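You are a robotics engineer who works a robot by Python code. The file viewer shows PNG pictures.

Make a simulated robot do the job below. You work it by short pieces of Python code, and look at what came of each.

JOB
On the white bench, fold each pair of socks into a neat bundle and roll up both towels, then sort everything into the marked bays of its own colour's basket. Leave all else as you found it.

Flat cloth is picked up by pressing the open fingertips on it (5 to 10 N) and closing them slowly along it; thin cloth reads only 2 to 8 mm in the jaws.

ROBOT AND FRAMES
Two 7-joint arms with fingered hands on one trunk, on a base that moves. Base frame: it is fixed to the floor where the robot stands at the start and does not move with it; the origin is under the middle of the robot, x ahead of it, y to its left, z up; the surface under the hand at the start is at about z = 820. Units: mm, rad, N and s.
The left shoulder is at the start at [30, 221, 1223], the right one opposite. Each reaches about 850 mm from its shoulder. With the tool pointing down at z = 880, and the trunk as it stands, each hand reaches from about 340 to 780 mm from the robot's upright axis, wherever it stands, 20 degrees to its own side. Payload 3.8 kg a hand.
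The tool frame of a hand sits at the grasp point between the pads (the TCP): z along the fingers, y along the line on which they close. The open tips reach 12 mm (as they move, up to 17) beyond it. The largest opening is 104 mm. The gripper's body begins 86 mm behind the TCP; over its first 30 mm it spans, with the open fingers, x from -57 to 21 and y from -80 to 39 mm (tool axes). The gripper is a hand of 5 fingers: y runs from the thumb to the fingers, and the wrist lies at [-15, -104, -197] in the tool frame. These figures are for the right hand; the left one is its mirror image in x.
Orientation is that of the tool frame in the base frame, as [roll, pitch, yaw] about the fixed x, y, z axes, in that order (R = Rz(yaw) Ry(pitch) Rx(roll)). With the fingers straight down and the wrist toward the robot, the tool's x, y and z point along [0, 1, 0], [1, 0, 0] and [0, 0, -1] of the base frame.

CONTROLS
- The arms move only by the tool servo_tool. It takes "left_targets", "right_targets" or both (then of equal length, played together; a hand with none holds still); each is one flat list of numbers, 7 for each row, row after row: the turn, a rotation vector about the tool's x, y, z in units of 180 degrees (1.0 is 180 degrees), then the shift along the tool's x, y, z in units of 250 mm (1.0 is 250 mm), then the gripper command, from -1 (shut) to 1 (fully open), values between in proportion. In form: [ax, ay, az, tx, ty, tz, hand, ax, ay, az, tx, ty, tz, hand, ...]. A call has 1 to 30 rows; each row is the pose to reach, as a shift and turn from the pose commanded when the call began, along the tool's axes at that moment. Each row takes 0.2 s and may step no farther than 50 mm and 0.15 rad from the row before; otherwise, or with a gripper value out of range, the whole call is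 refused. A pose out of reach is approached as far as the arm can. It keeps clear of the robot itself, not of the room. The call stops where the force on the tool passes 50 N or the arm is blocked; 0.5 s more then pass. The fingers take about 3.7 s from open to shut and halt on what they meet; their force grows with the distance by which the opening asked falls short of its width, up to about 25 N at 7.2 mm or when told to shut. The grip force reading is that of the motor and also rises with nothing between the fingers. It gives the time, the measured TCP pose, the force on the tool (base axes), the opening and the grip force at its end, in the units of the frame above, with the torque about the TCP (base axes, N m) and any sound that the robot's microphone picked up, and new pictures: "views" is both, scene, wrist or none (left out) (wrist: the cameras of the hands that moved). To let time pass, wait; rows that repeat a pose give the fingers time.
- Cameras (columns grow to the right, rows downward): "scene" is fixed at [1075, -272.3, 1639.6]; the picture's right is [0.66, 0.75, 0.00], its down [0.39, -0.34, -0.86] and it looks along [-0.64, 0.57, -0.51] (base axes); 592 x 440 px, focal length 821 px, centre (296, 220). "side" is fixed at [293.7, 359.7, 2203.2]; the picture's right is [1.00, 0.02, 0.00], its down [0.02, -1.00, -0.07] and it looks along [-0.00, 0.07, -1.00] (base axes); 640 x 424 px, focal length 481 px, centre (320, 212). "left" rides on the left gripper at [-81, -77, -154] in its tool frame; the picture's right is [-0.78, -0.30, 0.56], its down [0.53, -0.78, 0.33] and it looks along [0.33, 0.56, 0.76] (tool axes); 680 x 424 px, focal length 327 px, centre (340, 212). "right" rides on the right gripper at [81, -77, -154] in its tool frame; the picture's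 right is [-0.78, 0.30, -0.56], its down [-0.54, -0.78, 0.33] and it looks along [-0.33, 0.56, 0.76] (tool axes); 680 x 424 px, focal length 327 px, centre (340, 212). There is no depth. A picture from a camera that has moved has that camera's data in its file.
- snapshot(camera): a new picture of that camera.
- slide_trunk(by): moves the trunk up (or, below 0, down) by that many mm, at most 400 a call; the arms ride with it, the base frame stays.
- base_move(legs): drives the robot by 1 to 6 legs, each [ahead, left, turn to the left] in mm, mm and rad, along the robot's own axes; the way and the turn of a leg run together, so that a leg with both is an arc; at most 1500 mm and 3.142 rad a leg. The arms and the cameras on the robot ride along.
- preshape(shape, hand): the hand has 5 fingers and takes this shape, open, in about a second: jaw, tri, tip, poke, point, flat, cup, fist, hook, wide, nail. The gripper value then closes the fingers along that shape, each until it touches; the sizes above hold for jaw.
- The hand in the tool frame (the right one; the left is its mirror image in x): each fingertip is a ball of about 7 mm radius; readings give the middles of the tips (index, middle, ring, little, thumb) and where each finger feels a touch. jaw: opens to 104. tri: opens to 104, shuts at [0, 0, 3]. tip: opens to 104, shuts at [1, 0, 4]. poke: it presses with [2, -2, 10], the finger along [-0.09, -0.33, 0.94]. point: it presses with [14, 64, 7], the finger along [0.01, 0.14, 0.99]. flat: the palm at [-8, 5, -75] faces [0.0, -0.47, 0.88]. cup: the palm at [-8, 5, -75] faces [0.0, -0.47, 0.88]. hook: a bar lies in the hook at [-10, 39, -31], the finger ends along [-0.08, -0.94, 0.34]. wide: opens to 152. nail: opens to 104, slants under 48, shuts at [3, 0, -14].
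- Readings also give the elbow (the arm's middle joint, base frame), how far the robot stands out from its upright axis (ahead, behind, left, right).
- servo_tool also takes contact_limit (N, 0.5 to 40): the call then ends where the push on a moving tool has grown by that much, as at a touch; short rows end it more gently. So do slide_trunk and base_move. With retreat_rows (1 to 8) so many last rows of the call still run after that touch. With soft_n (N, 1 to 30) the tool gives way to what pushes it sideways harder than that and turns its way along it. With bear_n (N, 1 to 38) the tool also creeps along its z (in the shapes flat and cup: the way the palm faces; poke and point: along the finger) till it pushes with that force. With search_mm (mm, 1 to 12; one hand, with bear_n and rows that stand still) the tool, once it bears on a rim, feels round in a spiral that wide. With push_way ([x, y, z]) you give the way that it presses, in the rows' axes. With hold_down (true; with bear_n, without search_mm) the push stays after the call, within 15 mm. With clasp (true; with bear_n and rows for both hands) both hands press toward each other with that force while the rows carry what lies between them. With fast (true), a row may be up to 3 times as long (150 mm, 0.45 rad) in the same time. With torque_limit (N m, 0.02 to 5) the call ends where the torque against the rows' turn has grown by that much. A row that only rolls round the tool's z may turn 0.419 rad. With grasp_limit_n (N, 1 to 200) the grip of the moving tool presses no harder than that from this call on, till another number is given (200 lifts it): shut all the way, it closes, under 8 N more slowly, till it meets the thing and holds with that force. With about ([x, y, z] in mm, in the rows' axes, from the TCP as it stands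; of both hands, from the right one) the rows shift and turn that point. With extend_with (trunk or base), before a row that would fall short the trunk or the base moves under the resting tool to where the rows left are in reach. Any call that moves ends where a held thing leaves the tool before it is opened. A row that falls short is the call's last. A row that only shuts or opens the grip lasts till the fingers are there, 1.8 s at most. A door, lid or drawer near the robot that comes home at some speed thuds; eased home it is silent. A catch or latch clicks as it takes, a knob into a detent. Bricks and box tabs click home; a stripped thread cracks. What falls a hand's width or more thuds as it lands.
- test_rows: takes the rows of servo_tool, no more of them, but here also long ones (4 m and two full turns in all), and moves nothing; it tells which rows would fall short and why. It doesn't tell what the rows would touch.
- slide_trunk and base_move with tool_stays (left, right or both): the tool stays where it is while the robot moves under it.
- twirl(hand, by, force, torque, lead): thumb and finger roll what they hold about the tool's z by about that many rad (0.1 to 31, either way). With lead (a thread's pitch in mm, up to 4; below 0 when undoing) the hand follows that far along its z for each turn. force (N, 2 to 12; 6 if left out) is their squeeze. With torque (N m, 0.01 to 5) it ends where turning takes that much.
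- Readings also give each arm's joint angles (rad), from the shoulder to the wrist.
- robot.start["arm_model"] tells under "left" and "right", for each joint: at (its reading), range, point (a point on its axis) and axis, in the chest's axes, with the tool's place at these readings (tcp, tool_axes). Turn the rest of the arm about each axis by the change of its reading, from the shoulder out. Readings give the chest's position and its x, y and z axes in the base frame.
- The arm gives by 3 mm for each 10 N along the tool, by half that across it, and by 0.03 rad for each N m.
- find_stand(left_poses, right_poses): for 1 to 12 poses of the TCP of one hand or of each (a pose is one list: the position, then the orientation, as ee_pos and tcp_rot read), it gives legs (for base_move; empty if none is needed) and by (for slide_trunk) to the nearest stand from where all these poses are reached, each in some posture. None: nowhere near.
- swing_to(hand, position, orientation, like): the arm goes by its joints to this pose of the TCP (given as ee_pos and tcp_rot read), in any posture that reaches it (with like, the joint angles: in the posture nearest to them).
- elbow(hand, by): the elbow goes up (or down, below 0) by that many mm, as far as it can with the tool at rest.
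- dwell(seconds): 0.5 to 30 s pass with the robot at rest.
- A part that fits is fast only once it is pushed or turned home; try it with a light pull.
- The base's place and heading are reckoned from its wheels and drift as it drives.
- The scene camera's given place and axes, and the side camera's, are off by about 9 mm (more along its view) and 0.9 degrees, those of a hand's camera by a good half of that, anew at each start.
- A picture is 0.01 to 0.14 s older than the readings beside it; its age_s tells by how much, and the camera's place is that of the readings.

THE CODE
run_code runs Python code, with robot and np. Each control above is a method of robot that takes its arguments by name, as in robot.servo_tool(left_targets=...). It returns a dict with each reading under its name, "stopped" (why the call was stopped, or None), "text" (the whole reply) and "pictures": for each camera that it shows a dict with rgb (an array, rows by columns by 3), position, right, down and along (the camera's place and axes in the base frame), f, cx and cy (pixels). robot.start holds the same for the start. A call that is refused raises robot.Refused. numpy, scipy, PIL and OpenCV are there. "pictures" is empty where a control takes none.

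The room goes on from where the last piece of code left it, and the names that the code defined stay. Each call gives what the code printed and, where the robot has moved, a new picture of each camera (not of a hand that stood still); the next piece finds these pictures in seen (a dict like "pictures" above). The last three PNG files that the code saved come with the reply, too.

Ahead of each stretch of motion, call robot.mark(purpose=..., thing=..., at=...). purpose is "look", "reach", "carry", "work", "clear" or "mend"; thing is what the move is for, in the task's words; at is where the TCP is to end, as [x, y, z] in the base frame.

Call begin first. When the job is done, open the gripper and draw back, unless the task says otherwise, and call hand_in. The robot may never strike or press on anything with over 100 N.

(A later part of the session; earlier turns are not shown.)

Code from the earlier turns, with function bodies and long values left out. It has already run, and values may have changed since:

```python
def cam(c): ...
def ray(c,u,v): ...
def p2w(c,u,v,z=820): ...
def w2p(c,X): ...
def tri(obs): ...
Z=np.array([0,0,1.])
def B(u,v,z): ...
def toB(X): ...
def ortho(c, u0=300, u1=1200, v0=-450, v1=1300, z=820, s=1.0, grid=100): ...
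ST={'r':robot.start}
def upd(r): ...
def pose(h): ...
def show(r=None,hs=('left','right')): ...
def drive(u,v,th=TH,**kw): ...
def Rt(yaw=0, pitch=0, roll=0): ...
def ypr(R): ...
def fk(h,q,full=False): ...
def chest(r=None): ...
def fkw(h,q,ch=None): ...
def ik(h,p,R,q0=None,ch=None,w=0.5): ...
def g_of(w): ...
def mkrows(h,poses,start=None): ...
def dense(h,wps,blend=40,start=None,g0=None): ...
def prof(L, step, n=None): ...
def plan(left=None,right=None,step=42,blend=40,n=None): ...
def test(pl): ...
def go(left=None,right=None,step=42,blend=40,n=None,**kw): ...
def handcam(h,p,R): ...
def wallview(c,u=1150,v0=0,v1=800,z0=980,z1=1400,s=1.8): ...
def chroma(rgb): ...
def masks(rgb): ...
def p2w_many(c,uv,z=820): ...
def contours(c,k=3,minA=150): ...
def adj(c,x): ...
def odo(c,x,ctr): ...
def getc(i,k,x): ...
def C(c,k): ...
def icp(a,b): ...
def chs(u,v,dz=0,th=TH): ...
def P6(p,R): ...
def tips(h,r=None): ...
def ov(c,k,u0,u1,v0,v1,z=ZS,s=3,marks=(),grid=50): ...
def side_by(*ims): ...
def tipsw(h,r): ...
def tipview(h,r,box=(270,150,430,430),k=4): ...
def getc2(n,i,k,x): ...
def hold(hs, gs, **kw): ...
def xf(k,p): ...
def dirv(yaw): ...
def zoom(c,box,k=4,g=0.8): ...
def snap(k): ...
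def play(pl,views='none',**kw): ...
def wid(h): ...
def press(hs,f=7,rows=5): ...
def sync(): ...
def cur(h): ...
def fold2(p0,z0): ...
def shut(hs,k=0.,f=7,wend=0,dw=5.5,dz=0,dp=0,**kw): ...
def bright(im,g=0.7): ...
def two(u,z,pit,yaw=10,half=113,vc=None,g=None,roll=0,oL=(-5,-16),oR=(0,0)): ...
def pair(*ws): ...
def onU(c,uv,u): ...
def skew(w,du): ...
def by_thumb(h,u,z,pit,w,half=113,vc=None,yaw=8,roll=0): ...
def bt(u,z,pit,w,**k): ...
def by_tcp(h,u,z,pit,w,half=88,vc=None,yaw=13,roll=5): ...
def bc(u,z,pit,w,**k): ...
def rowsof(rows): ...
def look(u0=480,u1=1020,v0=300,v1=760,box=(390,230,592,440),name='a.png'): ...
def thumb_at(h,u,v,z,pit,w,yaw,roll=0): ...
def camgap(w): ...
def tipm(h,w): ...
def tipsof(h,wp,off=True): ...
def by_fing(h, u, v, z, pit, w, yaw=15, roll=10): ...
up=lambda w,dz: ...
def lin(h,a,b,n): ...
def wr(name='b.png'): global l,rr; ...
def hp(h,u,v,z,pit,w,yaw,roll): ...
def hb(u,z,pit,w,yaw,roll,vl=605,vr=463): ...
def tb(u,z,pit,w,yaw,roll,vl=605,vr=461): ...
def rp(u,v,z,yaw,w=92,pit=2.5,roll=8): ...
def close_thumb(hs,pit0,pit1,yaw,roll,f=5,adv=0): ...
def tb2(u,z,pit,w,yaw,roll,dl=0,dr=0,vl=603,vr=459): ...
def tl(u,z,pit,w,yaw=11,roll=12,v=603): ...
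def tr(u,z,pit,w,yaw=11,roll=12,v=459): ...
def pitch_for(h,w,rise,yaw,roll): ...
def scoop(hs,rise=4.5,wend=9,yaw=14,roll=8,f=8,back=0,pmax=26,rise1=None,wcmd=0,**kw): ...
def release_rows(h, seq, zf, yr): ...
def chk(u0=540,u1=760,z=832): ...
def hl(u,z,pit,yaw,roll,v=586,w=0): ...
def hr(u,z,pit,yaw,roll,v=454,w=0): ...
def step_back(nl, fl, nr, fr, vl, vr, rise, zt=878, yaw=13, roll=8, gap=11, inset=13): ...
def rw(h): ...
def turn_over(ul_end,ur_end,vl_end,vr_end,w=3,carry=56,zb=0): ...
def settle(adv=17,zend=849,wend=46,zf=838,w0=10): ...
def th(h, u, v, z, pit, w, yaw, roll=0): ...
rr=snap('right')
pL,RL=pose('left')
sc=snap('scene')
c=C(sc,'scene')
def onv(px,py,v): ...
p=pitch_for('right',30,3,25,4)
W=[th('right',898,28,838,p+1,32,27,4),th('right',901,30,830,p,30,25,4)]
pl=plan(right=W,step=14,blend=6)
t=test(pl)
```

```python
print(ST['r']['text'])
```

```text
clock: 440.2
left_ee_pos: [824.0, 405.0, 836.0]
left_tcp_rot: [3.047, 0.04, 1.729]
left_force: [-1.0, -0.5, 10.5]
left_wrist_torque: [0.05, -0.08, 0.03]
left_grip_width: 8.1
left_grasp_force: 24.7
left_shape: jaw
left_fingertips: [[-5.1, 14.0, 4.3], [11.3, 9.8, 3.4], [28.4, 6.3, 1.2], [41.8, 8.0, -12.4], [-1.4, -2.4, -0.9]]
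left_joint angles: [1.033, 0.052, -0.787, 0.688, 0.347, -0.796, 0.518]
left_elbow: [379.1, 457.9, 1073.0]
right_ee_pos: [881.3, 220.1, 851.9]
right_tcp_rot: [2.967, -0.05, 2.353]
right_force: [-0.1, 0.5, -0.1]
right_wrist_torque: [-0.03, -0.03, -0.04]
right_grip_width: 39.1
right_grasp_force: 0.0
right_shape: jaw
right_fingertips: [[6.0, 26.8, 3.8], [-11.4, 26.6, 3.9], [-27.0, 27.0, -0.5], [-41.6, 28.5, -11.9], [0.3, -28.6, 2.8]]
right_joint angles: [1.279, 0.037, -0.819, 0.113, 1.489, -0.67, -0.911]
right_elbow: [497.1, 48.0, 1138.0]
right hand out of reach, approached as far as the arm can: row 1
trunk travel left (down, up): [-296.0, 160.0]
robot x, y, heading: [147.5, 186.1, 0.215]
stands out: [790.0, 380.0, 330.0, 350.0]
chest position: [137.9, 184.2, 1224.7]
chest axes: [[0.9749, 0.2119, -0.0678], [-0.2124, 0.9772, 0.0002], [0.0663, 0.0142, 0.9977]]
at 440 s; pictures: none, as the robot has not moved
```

```python
sync()
pl=plan(right=[hr(903,851,11,25,4,36,32)],n=2);t=test(pl)
if 'every row' in t['text']:
    play(pl);show(hs=('right',))
    r=upd(robot.slide_trunk(by=-130,tool_stays='both'));sync();show()
    print([x for x in r['text'].split('\n') if not x.startswith(('left_','right_'))])
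```

```text
TEST 2 rows: every row is in reach
right fingertips at the last pose, as now bent (base frame): [[894.0, 245.0, 851.0], [905.0, 232.0, 850.0], [914.0, 218.0, 853.0], [923.0, 206.0, 864.0], [855.0, 208.0, 842.0]]
t 441.9 stopped None | base [183. 151.] 0.215 chest [ 173.  152. 1225.]
  right uvz [903.8  36.1 850.2] rot [2.951, -0.068, 2.233] F [0.4, 0.5, 0.0] w 32.7 g 0.0 q [ 1.13  0.24 -0.98  0.61  1.24 -0.6  -0.33] elb [ 476. -113. 1095.]
t 444.3 stopped None | base [183. 151.] 0.215 chest [ 217.  152. 1090.]
  left uvz [889.7 225.7 836.2] rot [3.042, 0.04, 1.727] F [-0.7, 2.0, 9.9] w 7.8 g 25.1 q [ 1.15  0.23 -0.7   1.31  0.36 -1.27  0.57] elb [501. 422. 927.]
  right uvz [904.3  36.3 850.6] rot [2.949, -0.068, 2.23] F [0.0, 0.3, -0.7] w 32.7 g 0.0 q [ 1.32  0.54 -0.97  1.26  1.04 -0.91  0.15] elb [ 501. -198.  978.]
['clock: 444.3', 'trunk travel left (down, up): [-166.0, 290.0]', 'robot x, y, heading: [147.6, 186.2, 0.215]', 'stands out: [780.0, 380.0, 350.0, 430.0]', 'chest position: [180.9, 194.2, 1089.7]', 'chest axes: [[0.9538, 0.2073, -0.2176], [-0.2124, 0.9772, -0.0001], [0.2126, 0.0464, 0.976]]']
at 444 s; pictures: scene, right, side
```

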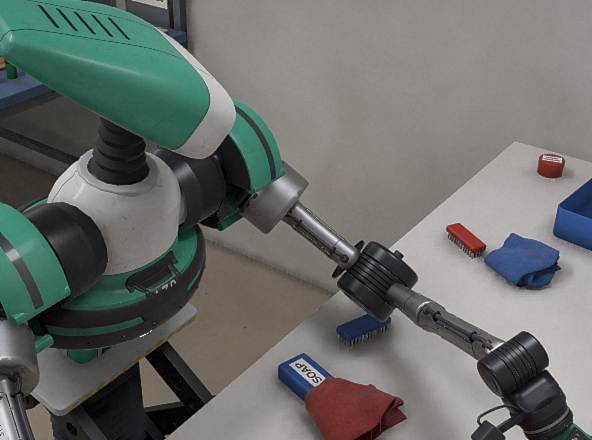

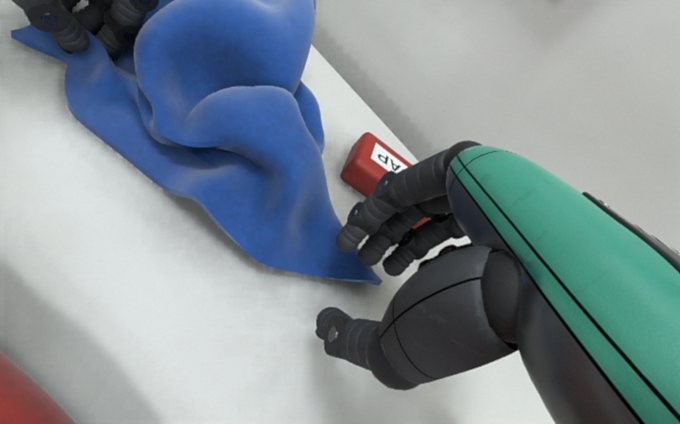

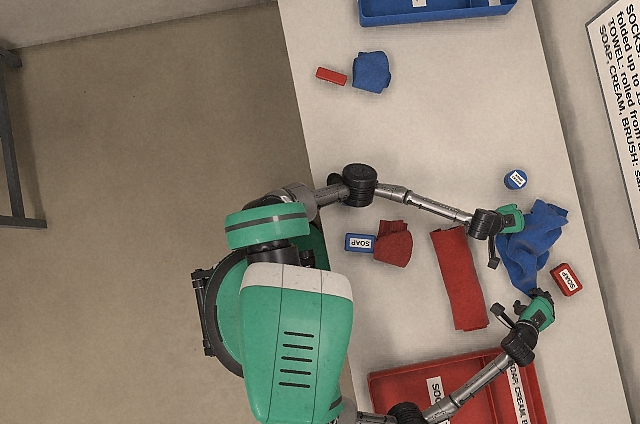

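```python
p=pitch_for('right',30,3,25,4)
W=[th('right',898,28,838,p+1,32,25,4),th('right',902,30,830,p,30,25,4)]
pl=plan(right=W,step=14,blend=6);t=test(pl)
if 'every row' in t['text']:
    play(pl);show(hs=('right',));print(np.round(tips('right')))
wr()
bright(ov(rr,'right',850,1010,-40,140,z=826,s=5,grid=20)).save('a.png')
```

```text
TEST 4 rows: every row is in reach
right fingertips at the last pose, as now bent (base frame): [[908.0, 250.0, 833.0], [918.0, 236.0, 832.0], [929.0, 223.0, 835.0], [940.0, 211.0, 846.0], [874.0, 217.0, 829.0]]
t 446.2 stopped None | base [183. 151.] 0.215 chest [ 217.  152. 1090.]
  right uvz [922.   39.4 834.7] rot [3.03, -0.068, 2.224] F [-0.2, 0.5, 0.3] w 28.5 g 0.0 q [ 1.38  0.42 -0.99  1.04  1.08 -0.95  0.05] elb [ 518. -165.  987.]
[[939.  55. 833.]
 [947.  39. 832.]
 [954.  25. 834.]
 [961.   9. 847.]
 [902.  30. 830.]]
at 446 s; pictures: scene, right, side, b.png, a.png
```

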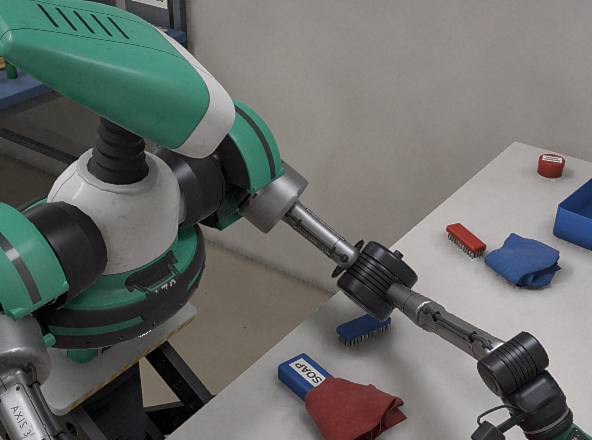

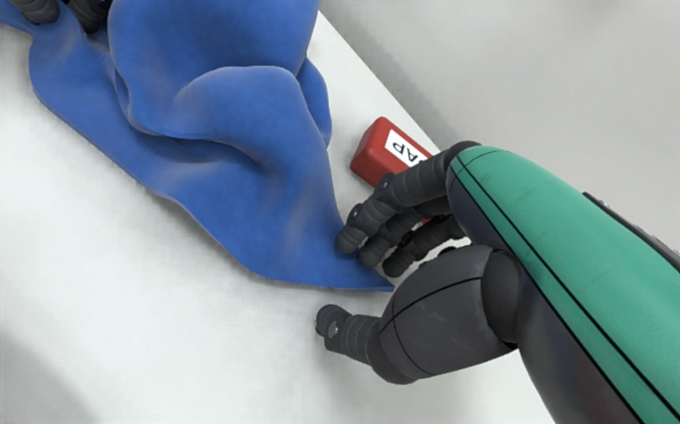

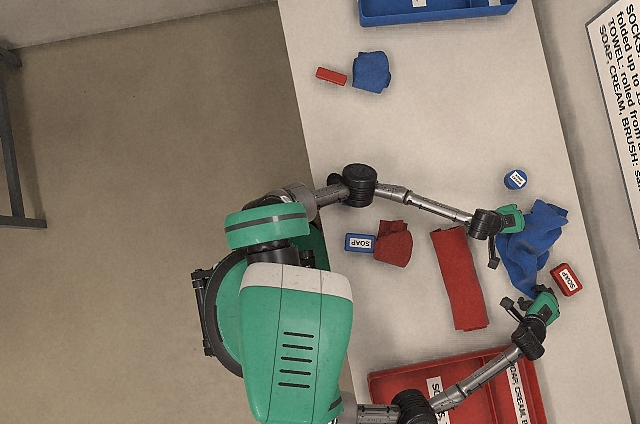

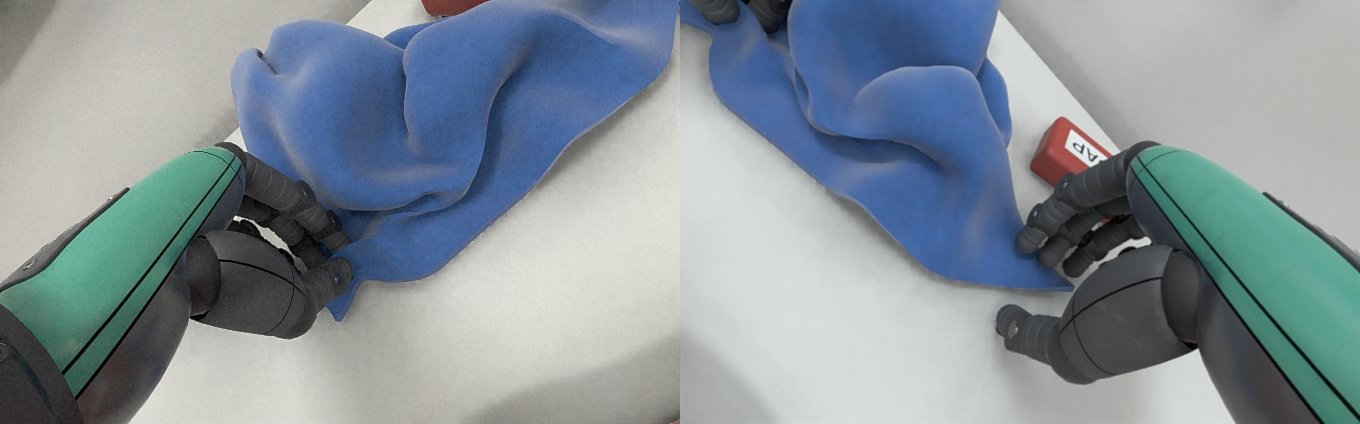

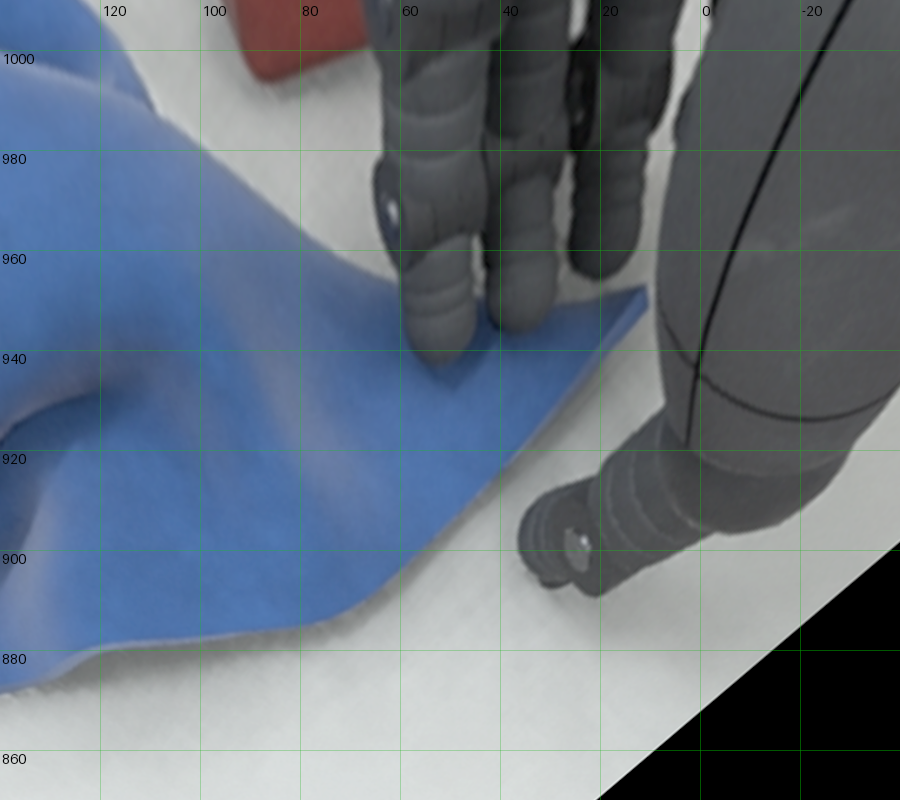

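```python
press(('right',),f=7,rows=2);print(np.round(tips('right')))
scoop(('right',),rise=3,rise1=3,wend=5,yaw=25,roll=4,f=7,back=6,pmax=14,wcmd=0)
show(hs=('right',));print(np.round(tips('right')))
wr()
bright(ov(rr,'right',850,1010,-40,140,z=826,s=5,grid=20)).save('a.png')
```

```text
[[940.  55. 829.]
 [946.  40. 828.]
 [954.  26. 830.]
 [961.  10. 842.]
 [902.  31. 824.]]
t 450.4 stopped None | base [183. 151.] 0.215 chest [ 216.  152. 1090.]
  right uvz [927.5  40.1 830.4] rot [2.897, -0.066, 2.237] F [0.4, 0.2, 7.6] w 0.0 g 25.0 q [ 1.3   0.47 -0.96  1.12  1.04 -0.8   0.05] elb [ 506. -179.  970.]
[[930.  49. 827.]
 [934.  32. 828.]
 [940.  16. 828.]
 [945.   0. 839.]
 [930.  41. 828.]]
at 450 s; pictures: scene, right, side, b.png, a.png
```

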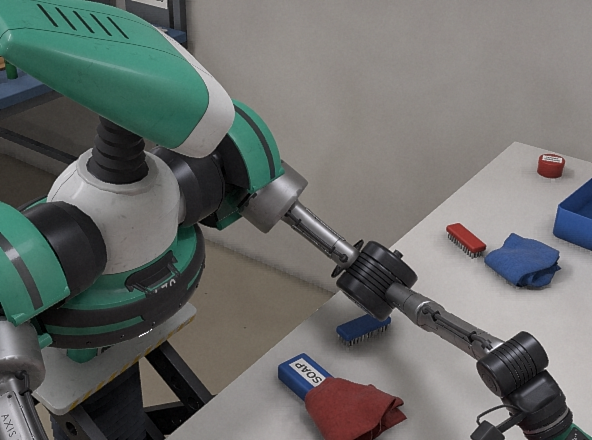

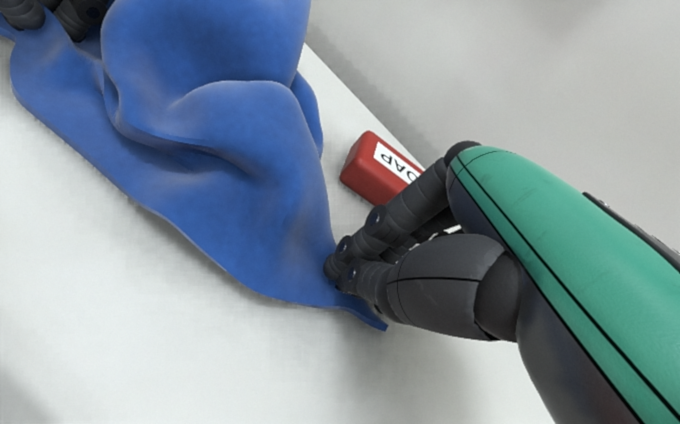

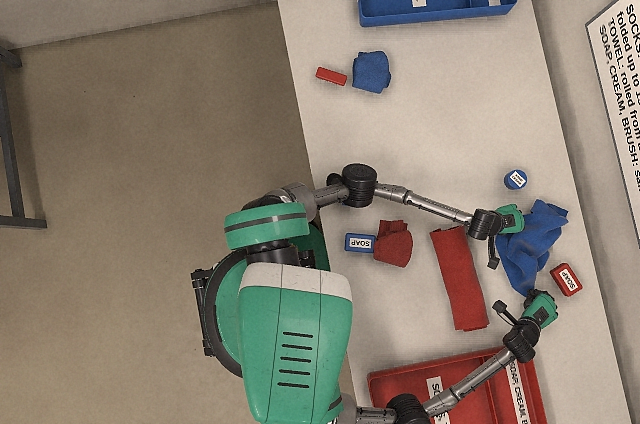

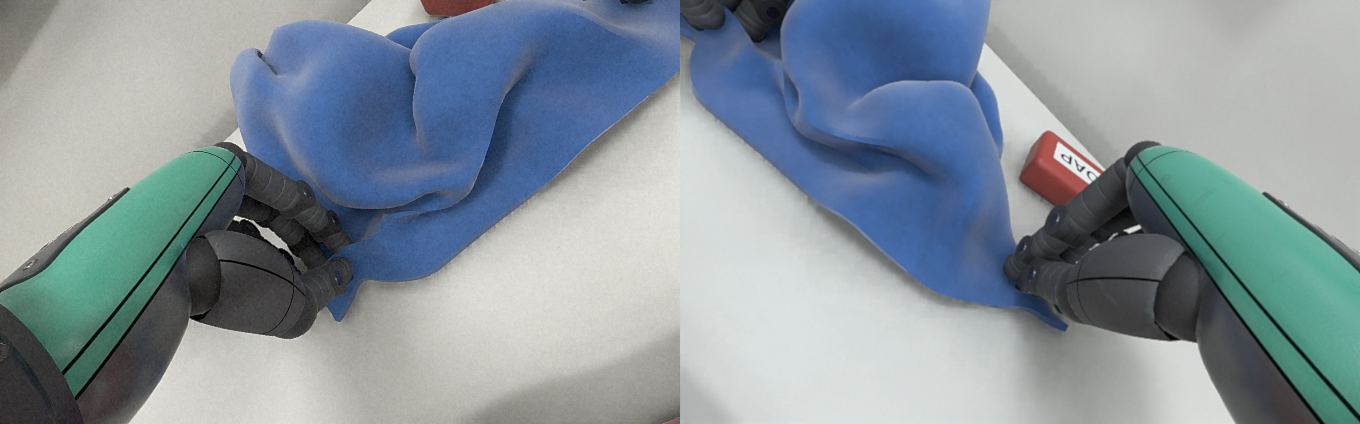

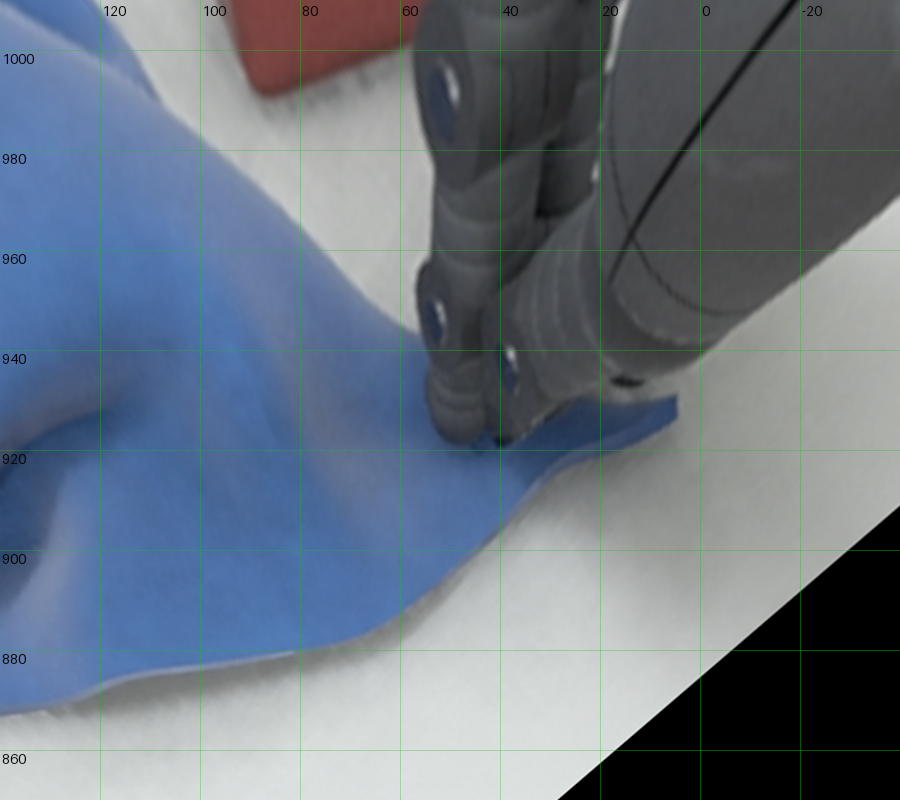

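```python
robot.mark(purpose='mend',thing='blue towel, right corner',at=B(924,60,832).tolist())
sync();p0,R0_=pose('right')
p=pitch_for('right',36,2,38,4);print(p)
W=[(p0+Z*16,R0_,g_of(0)),th('right',916,44,847,8,18,32,4),th('right',906,46,845,p,36,38,4),th('right',906,46,836,p,36,38,4)]
pl=plan(right=W,n=8,blend=6);t=test(pl)
if 'every row' in t['text']:
    play(pl);show(hs=('right',));print(np.round(tips('right')))
wr()
bright(ov(rr,'right',850,1010,-40,140,z=826,s=5,grid=20)).save('a.png')
```

```text
4.587931882699118
TEST 8 rows: every row is in reach
right fingertips at the last pose, as now bent (base frame): [[890.0, 261.0, 832.0], [903.0, 248.0, 833.0], [914.0, 235.0, 833.0], [927.0, 225.0, 845.0], [895.0, 254.0, 834.0]]
t 452.5 stopped None | base [183. 151.] 0.215 chest [ 217.  152. 1090.]
  right uvz [926.2  60.6 836.4] rot [3.068, -0.077, 2.444] F [0.5, 0.3, 0.0] w 34.0 g 0.1 q [ 1.46  0.28 -0.94  0.76  1.27 -1.02 -0.36] elb [ 536. -125. 1004.]
[[942.  80. 835.]
 [953.  68. 833.]
 [964.  54. 836.]
 [974.  43. 846.]
 [906.  44. 832.]]
at 453 s; pictures: scene, right, side, b.png, a.png
```

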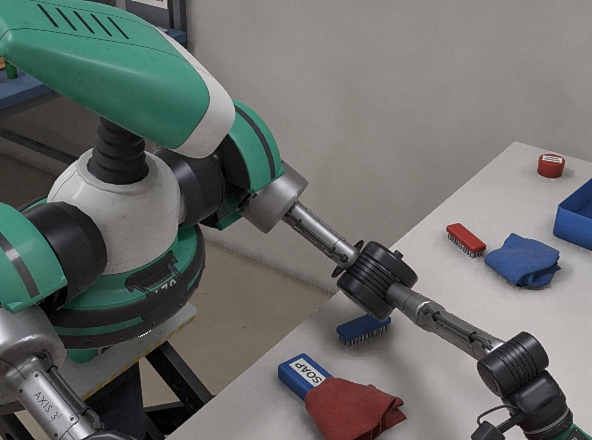

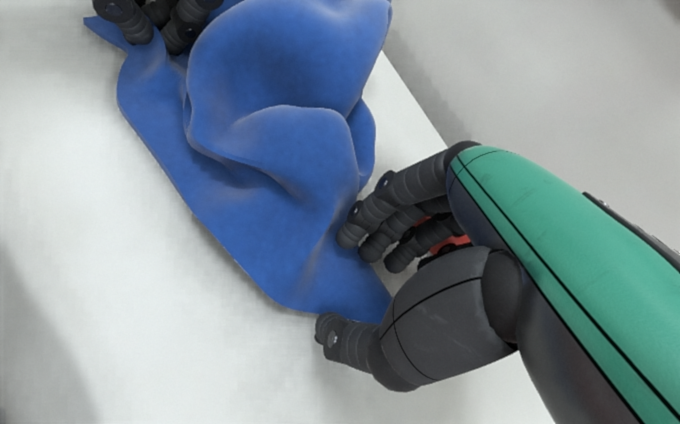

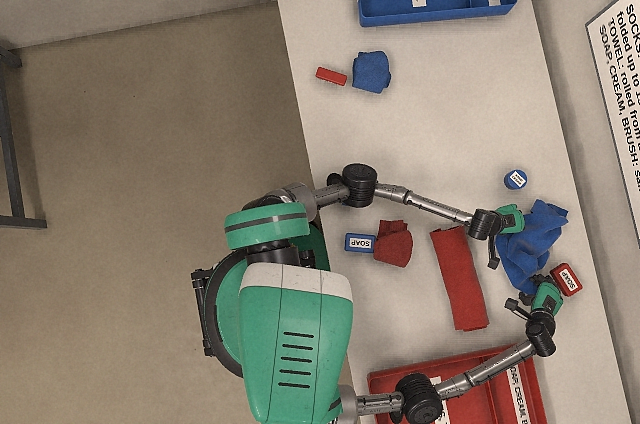

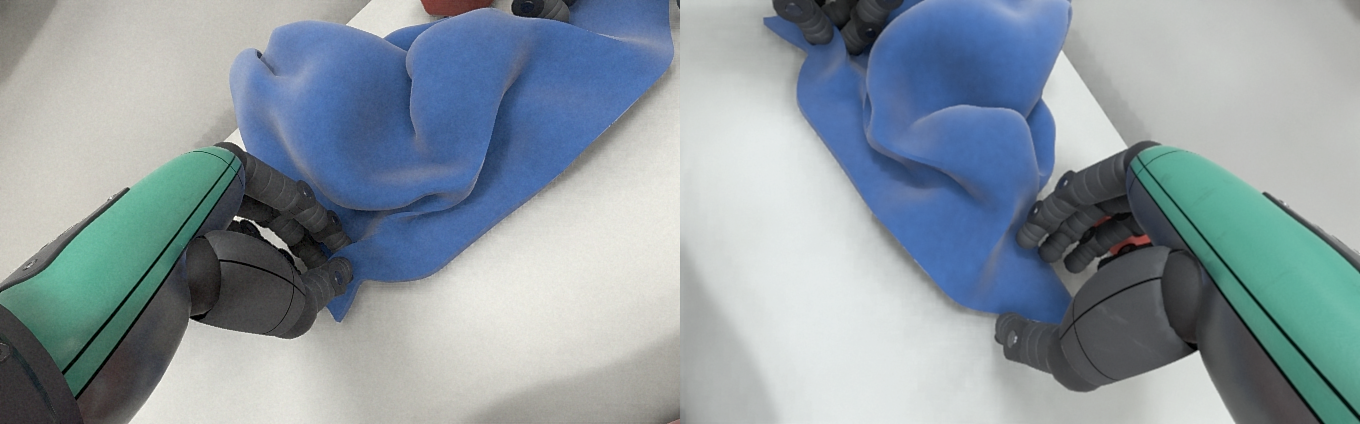

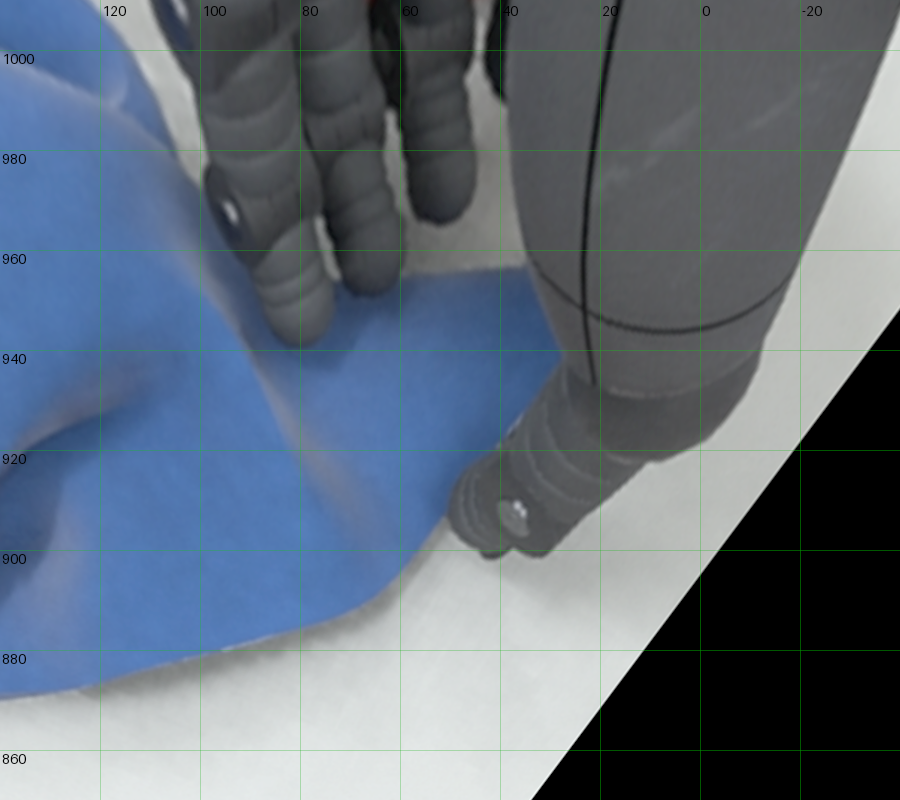

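```python
p=pitch_for('right',35,2,38,4)
go(right=[th('right',909,50,836,p,35,38,4),th('right',911,52,830,p,35,38,4)],n=3,blend=3)
press(('right',),f=8,rows=2);print(np.round(tips('right')))
r1=snap('right')
shut(('right',),k=0,f=8,dw=4.5)
show(hs=('right',));print(np.round(tips('right')))
wr()
side_by(bright(ov(r1,'right',850,1010,-20,140,z=826,s=4,grid=20)),bright(ov(rr,'right',850,1010,-20,140,z=826,s=4,grid=20))).save('a.png')
```

```text
[[946.  89. 828.]
 [958.  75. 827.]
 [968.  62. 830.]
 [979.  51. 840.]
 [912.  54. 825.]]
t 458.0 stopped None | base [183. 151.] 0.215 chest [ 216.  152. 1090.]
  right uvz [932.2  70.1 830.3] rot [3.047, -0.065, 2.453] F [2.2, -0.3, 8.4] w 10.1 g 24.7 q [ 1.46  0.24 -0.93  0.71  1.26 -0.98 -0.39] elb [ 537. -114. 1004.]
[[937.  84. 828.]
 [949.  71. 828.]
 [956.  53. 829.]
 [966.  41. 839.]
 [928.  68. 830.]]
at 458 s; pictures: scene, right, side, b.png, a.png
```

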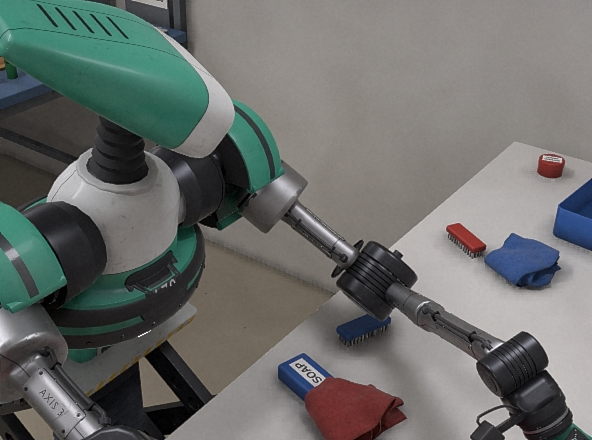

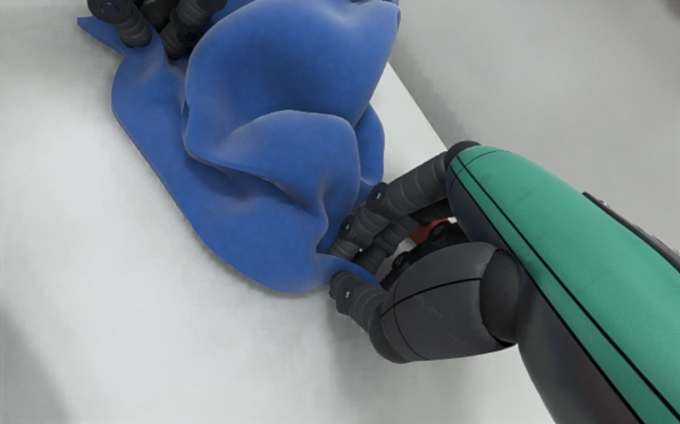

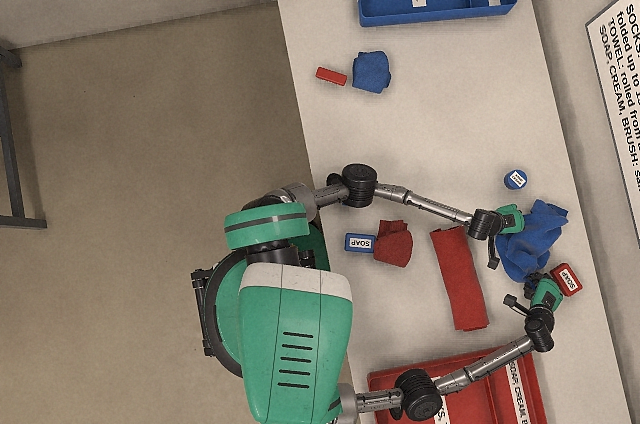

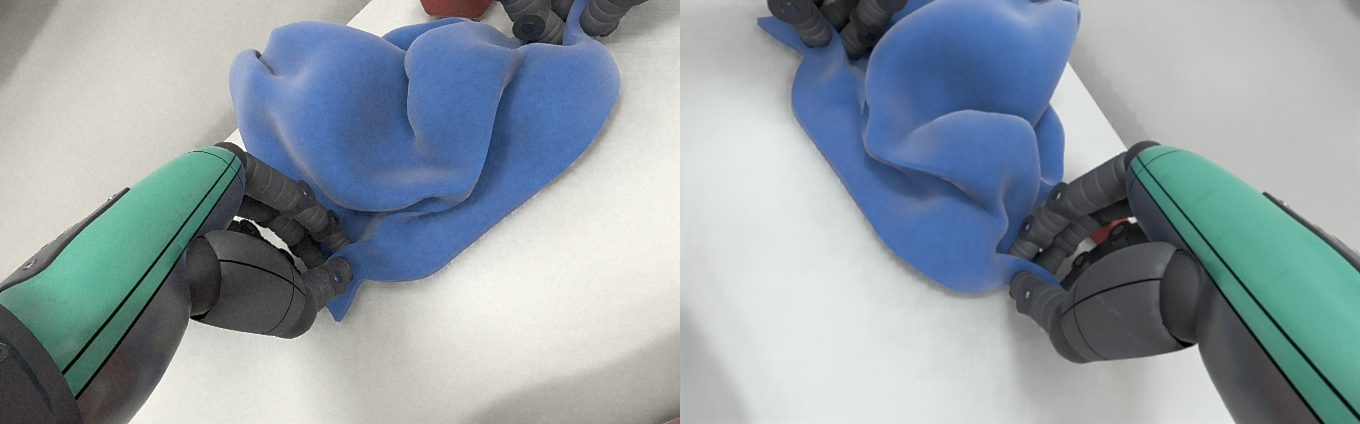

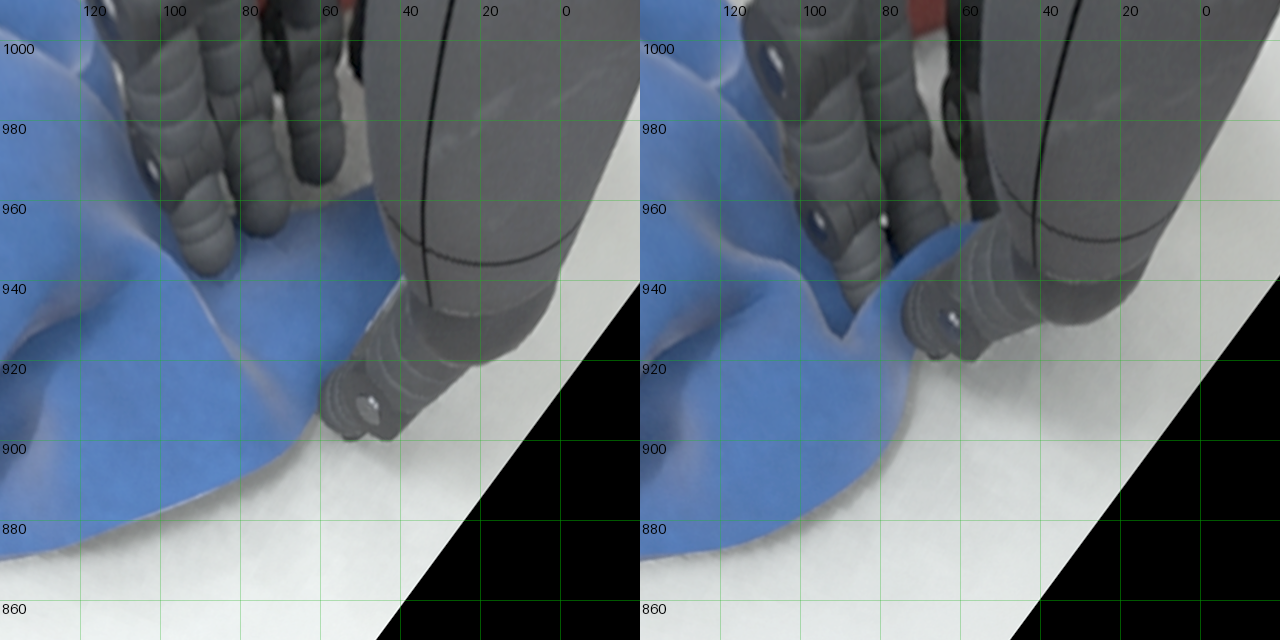

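```python
robot.mark(purpose='carry',thing='blue towel',at=B(880,140,1345).tolist())
sync()
WL=[hl(889,875,7,5,2,226),hl(880,1010,12,12,5,232)]
WR=[hr(925,870,7,36,4,68),hr(885,1005,12,26,5,48)]
pl=plan(left=WL,right=WR,step=30,blend=15);print([camgap(x)[1] for x in zip(pl['left'],pl['right'])])
t=test(pl)
if 'every row' in t['text']:
    play(pl);show()
    if rw('left')>2 and rw('right')>2:
        r=upd(robot.slide_trunk(by=130));sync();show()
        print([x for x in r['text'].split('\n') if not x.startswith(('left_','right_'))])
wr()
```

```text
[np.float64(88.0), np.float64(91.0), np.float64(98.0), np.float64(104.0), np.float64(111.0), np.float64(118.0), np.float64(125.0), np.float64(128.0)]
TEST 8 rows: every row is in reach
left fingertips at the last pose, as now bent (base frame): [[828.0, 403.0, 1000.0], [825.0, 421.0, 1000.0], [820.0, 438.0, 1000.0], [820.0, 453.0, 1012.0], [813.0, 408.0, 1003.0]]
right fingertips at the last pose, as now bent (base frame): [[861.0, 246.0, 999.0], [874.0, 234.0, 999.0], [880.0, 215.0, 999.0], [890.0, 203.0, 1010.0], [853.0, 231.0, 1000.0]]
t 460.4 stopped None | base [183. 151.] 0.215 chest [ 219.  152. 1089.]
  left uvz [ 882.3  232.  1002.8] rot [2.947, 0.086, 1.554] F [0.2, -0.1, -0.1] w 3.7 g 25.0 q [ 1.35  0.26 -0.56  1.41  0.58 -1.45  0.38] elb [526. 434. 981.]
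  right uvz [887.6  48.8 999.2] rot [2.951, -0.088, 2.253] F [0.0, 0.4, -0.1] w 9.0 g 25.1 q [ 1.54  0.53 -0.88  1.32  1.12 -1.2   0.19] elb [ 518. -196. 1034.]
t 462.9 stopped None | base [183. 151.] 0.215 chest [ 176.  152. 1225.]
  left uvz [ 883.5  231.8 1130.2] rot [2.942, 0.08, 1.558] F [0.1, -0.2, -0.1] w 3.7 g 24.9 q [ 1.22  0.12 -0.45  1.18  0.46 -1.36  0.23] elb [ 490.  397. 1129.]
  right uvz [ 888.6   47.8 1126.9] rot [2.945, -0.086, 2.253] F [0.6, 0.5, -0.7] w 8.7 g 24.9 q [ 1.31  0.28 -0.58  1.06  0.88 -1.25 -0.04] elb [ 494. -134. 1155.]
['clock: 462.9', 'trunk travel left (down, up): [-296.0, 160.0]', 'robot x, y, heading: [147.6, 186.2, 0.215]', 'stands out: [760.0, 380.0, 330.0, 360.0]', 'chest position: [140.6, 185.2, 1225.2]', 'chest axes: [[0.9748, 0.2119, -0.0699], [-0.2124, 0.9772, 0.0001], [0.0684, 0.0148, 0.9976]]']
at 464 s; pictures: scene, right, left, side, b.png
```

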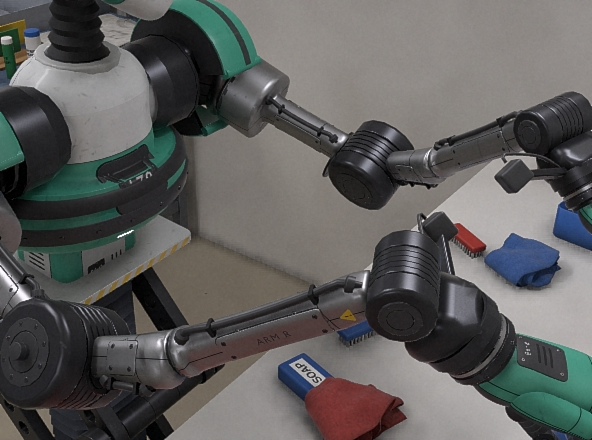

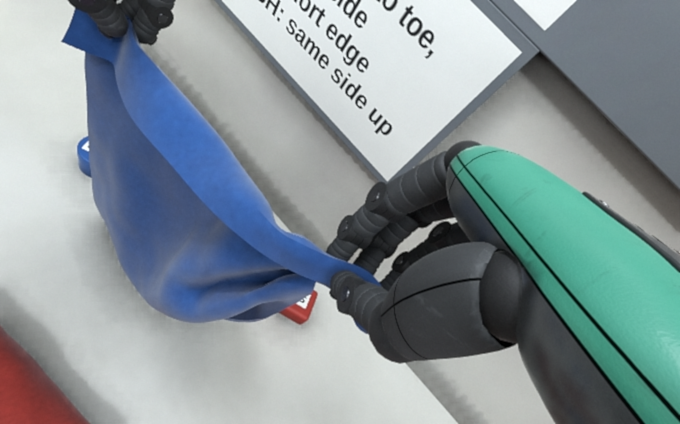

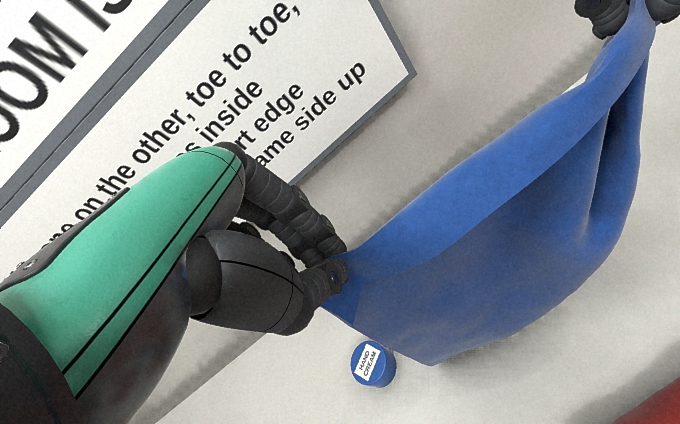

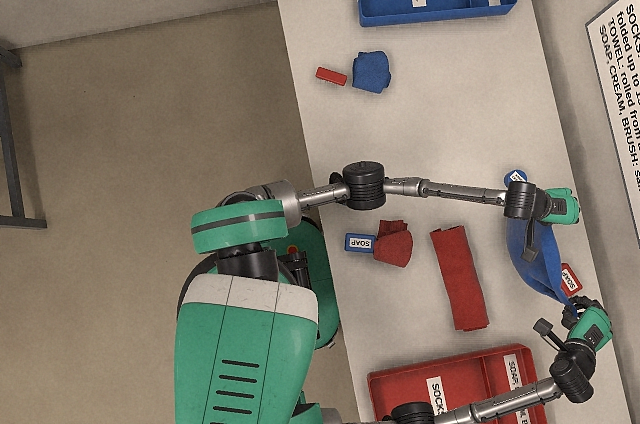

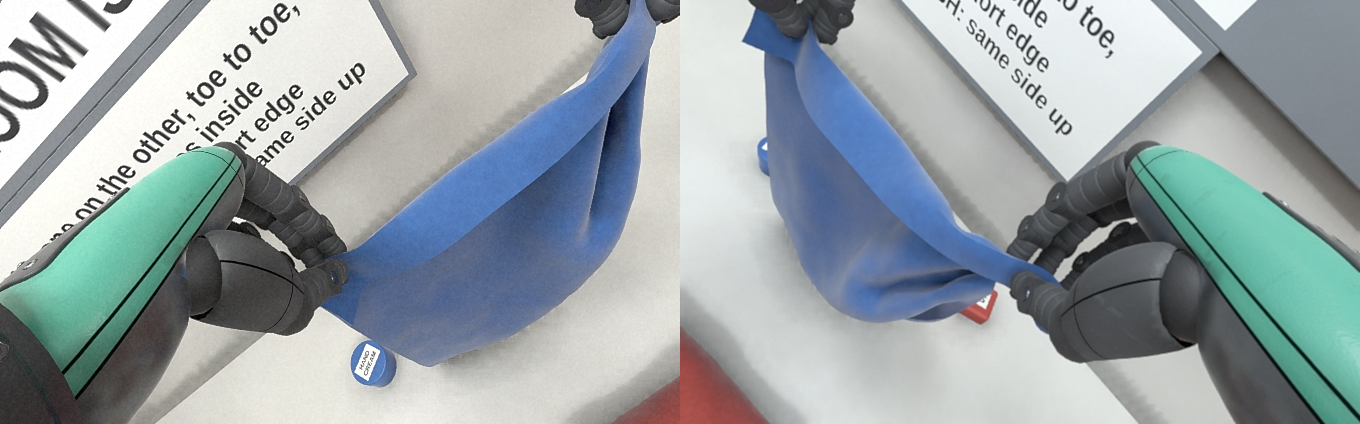

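```python
sync()
WL=[hl(885,1250,24,13,5,234),hl(890,1365,36,14,5,235)]
WR=[hr(888,1245,24,22,5,47),hr(893,1359,36,18,5,46)]
pl=plan(left=WL,right=WR,step=34,blend=30);print([camgap(x)[1] for x in zip(pl['left'],pl['right'])])
t=test(pl)
if 'every row' in t['text']:
    play(pl);show()
wr()
```

```text
[np.float64(128.0), np.float64(133.0), np.float64(137.0), np.float64(140.0), np.float64(142.0), np.float64(144.0), np.float64(146.0), np.float64(146.0)]
TEST 8 rows: every row is in reach
left fingertips at the last pose, as now bent (base frame): [[836.0, 413.0, 1371.0], [831.0, 426.0, 1368.0], [827.0, 443.0, 1366.0], [823.0, 459.0, 1377.0], [821.0, 416.0, 1366.0]]
right fingertips at the last pose, as now bent (base frame): [[868.0, 245.0, 1367.0], [878.0, 230.0, 1366.0], [883.0, 212.0, 1364.0], [885.0, 195.0, 1374.0], [858.0, 231.0, 1360.0]]
t 467.4 stopped None | base [183. 151.] 0.215 chest [ 175.  152. 1226.]
  left uvz [ 890.6  234.8 1366.2] rot [2.516, 0.075, 1.485] F [0.2, -0.2, -0.4] w 3.5 g 24.9 q [ 1.57  0.22 -0.52  1.17  0.62 -1.18  0.27] elb [ 503.  422. 1227.]
  right uvz [ 891.3   47.4 1362.1] rot [2.515, -0.072, 2.143] F [-0.1, 0.1, -0.9] w 8.1 g 25.3 q [ 1.54  0.27 -0.49  1.17  0.74 -1.17  0.16] elb [ 502. -134. 1222.]
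at 469 s; pictures: scene, right, left, side, b.png
```

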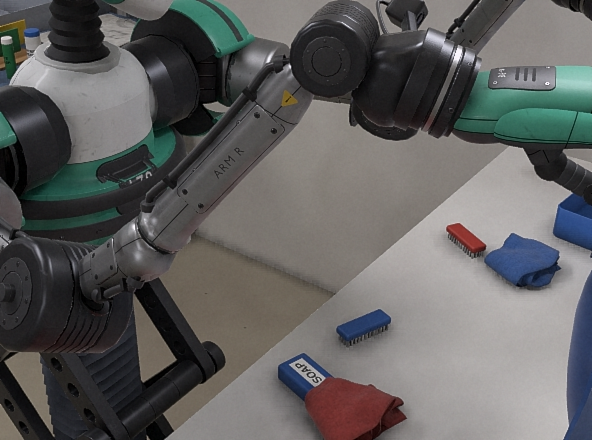

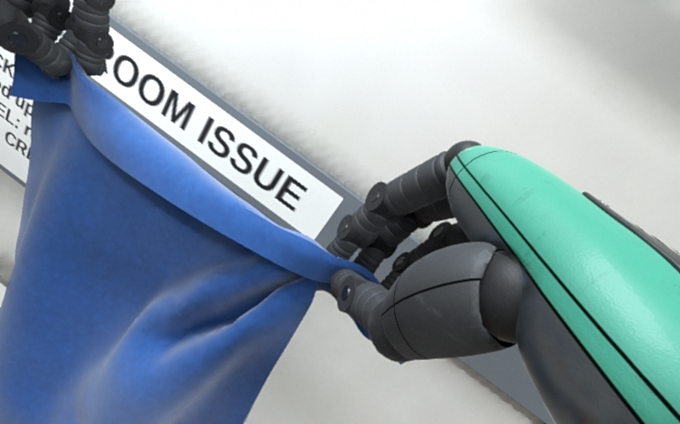

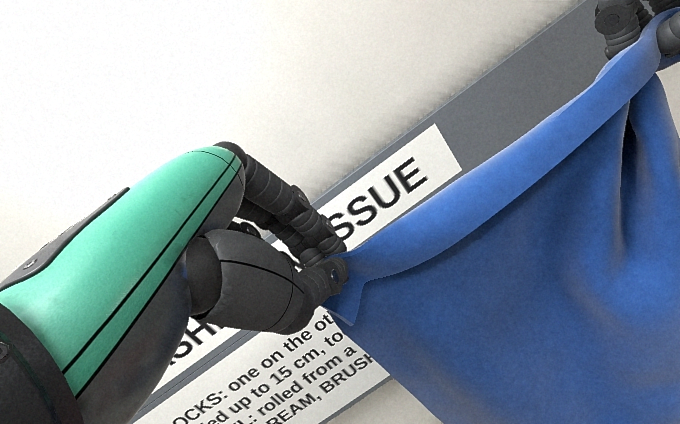

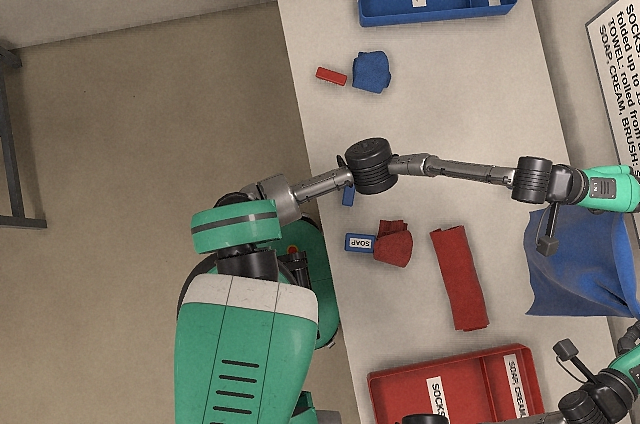

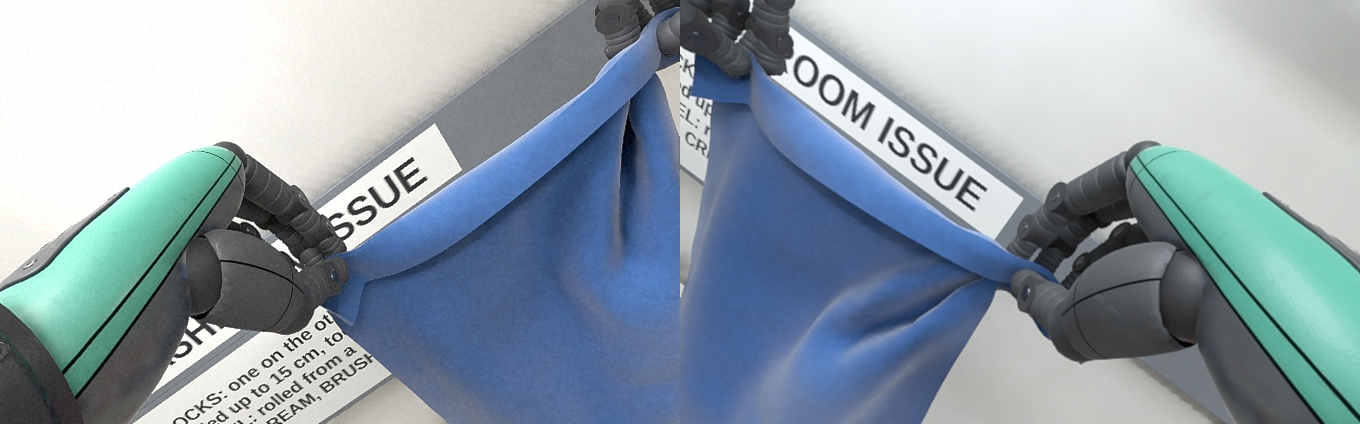

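```python
sd=snap('side')
side_by(bright(ov(sd,'side',760,1120,-100,400,z=897,s=2)),zoom(snap('scene'),(492,140,592,440),2)).save('a.png')
```

```text
at 471 s; pictures: a.png
```

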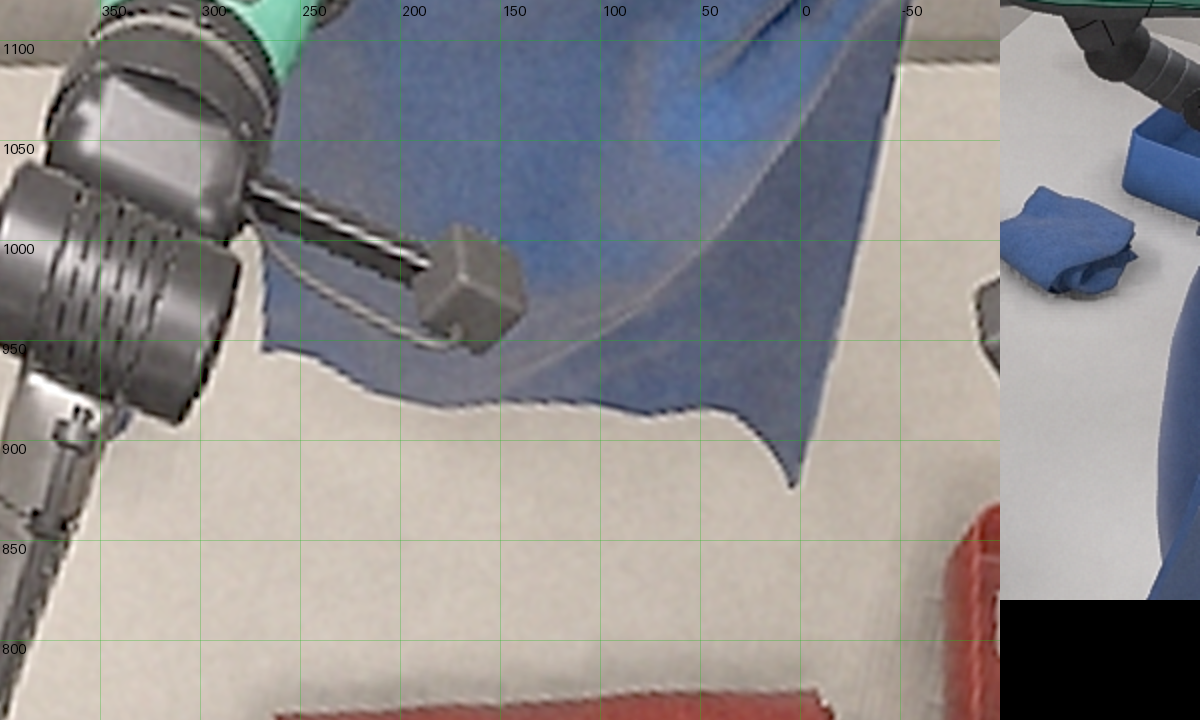

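```python
robot.mark(purpose='carry',thing='blue towel',at=B(760,550,1075).tolist())
drive(178,553);sync();show()
vl=toB(pose('left')[0])[1];vr=toB(pose('right')[0])[1];print(vl,vr)
VL,VR=637,448
def LP(u,z,p): return hl(u-4,z+5,p,14,5,VL),hr(u,z,p,17,5,VR)
pl=plan(**pair(LP(985,1325,45),LP(988,1268,45),LP(900,1224,40),LP(780,1100,32)),step=30,blend=25)
t=test(pl)
```

```text
t 473.9 stopped None | base [181. 544.] 0.208 chest [ 173.  545. 1225.]
  left uvz [ 888.2  622.6 1366.2] rot [2.516, 0.077, 1.477] F [0.3, 0.1, -0.1] w 3.5 g 24.7 q [ 1.57  0.22 -0.52  1.17  0.62 -1.18  0.27] elb [ 502.  812. 1227.]
  right uvz [ 887.2  434.9 1362.6] rot [2.515, -0.071, 2.135] F [0.0, 0.3, -0.8] w 8.1 g 25.3 q [ 1.54  0.28 -0.49  1.17  0.74 -1.17  0.16] elb [ 496.  256. 1222.]
622.6233293861632 434.9189250757283
TEST 16 rows: every row is in reach
left fingertips at the last pose, as now bent (base frame): [[641.0, 781.0, 1109.0], [637.0, 794.0, 1106.0], [632.0, 812.0, 1104.0], [628.0, 827.0, 1115.0], [625.0, 784.0, 1105.0]]
right fingertips at the last pose, as now bent (base frame): [[676.0, 614.0, 1103.0], [688.0, 599.0, 1102.0], [690.0, 579.0, 1100.0], [693.0, 563.0, 1111.0], [667.0, 600.0, 1098.0]]
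at 475 s; pictures: scene, right, left, side
```

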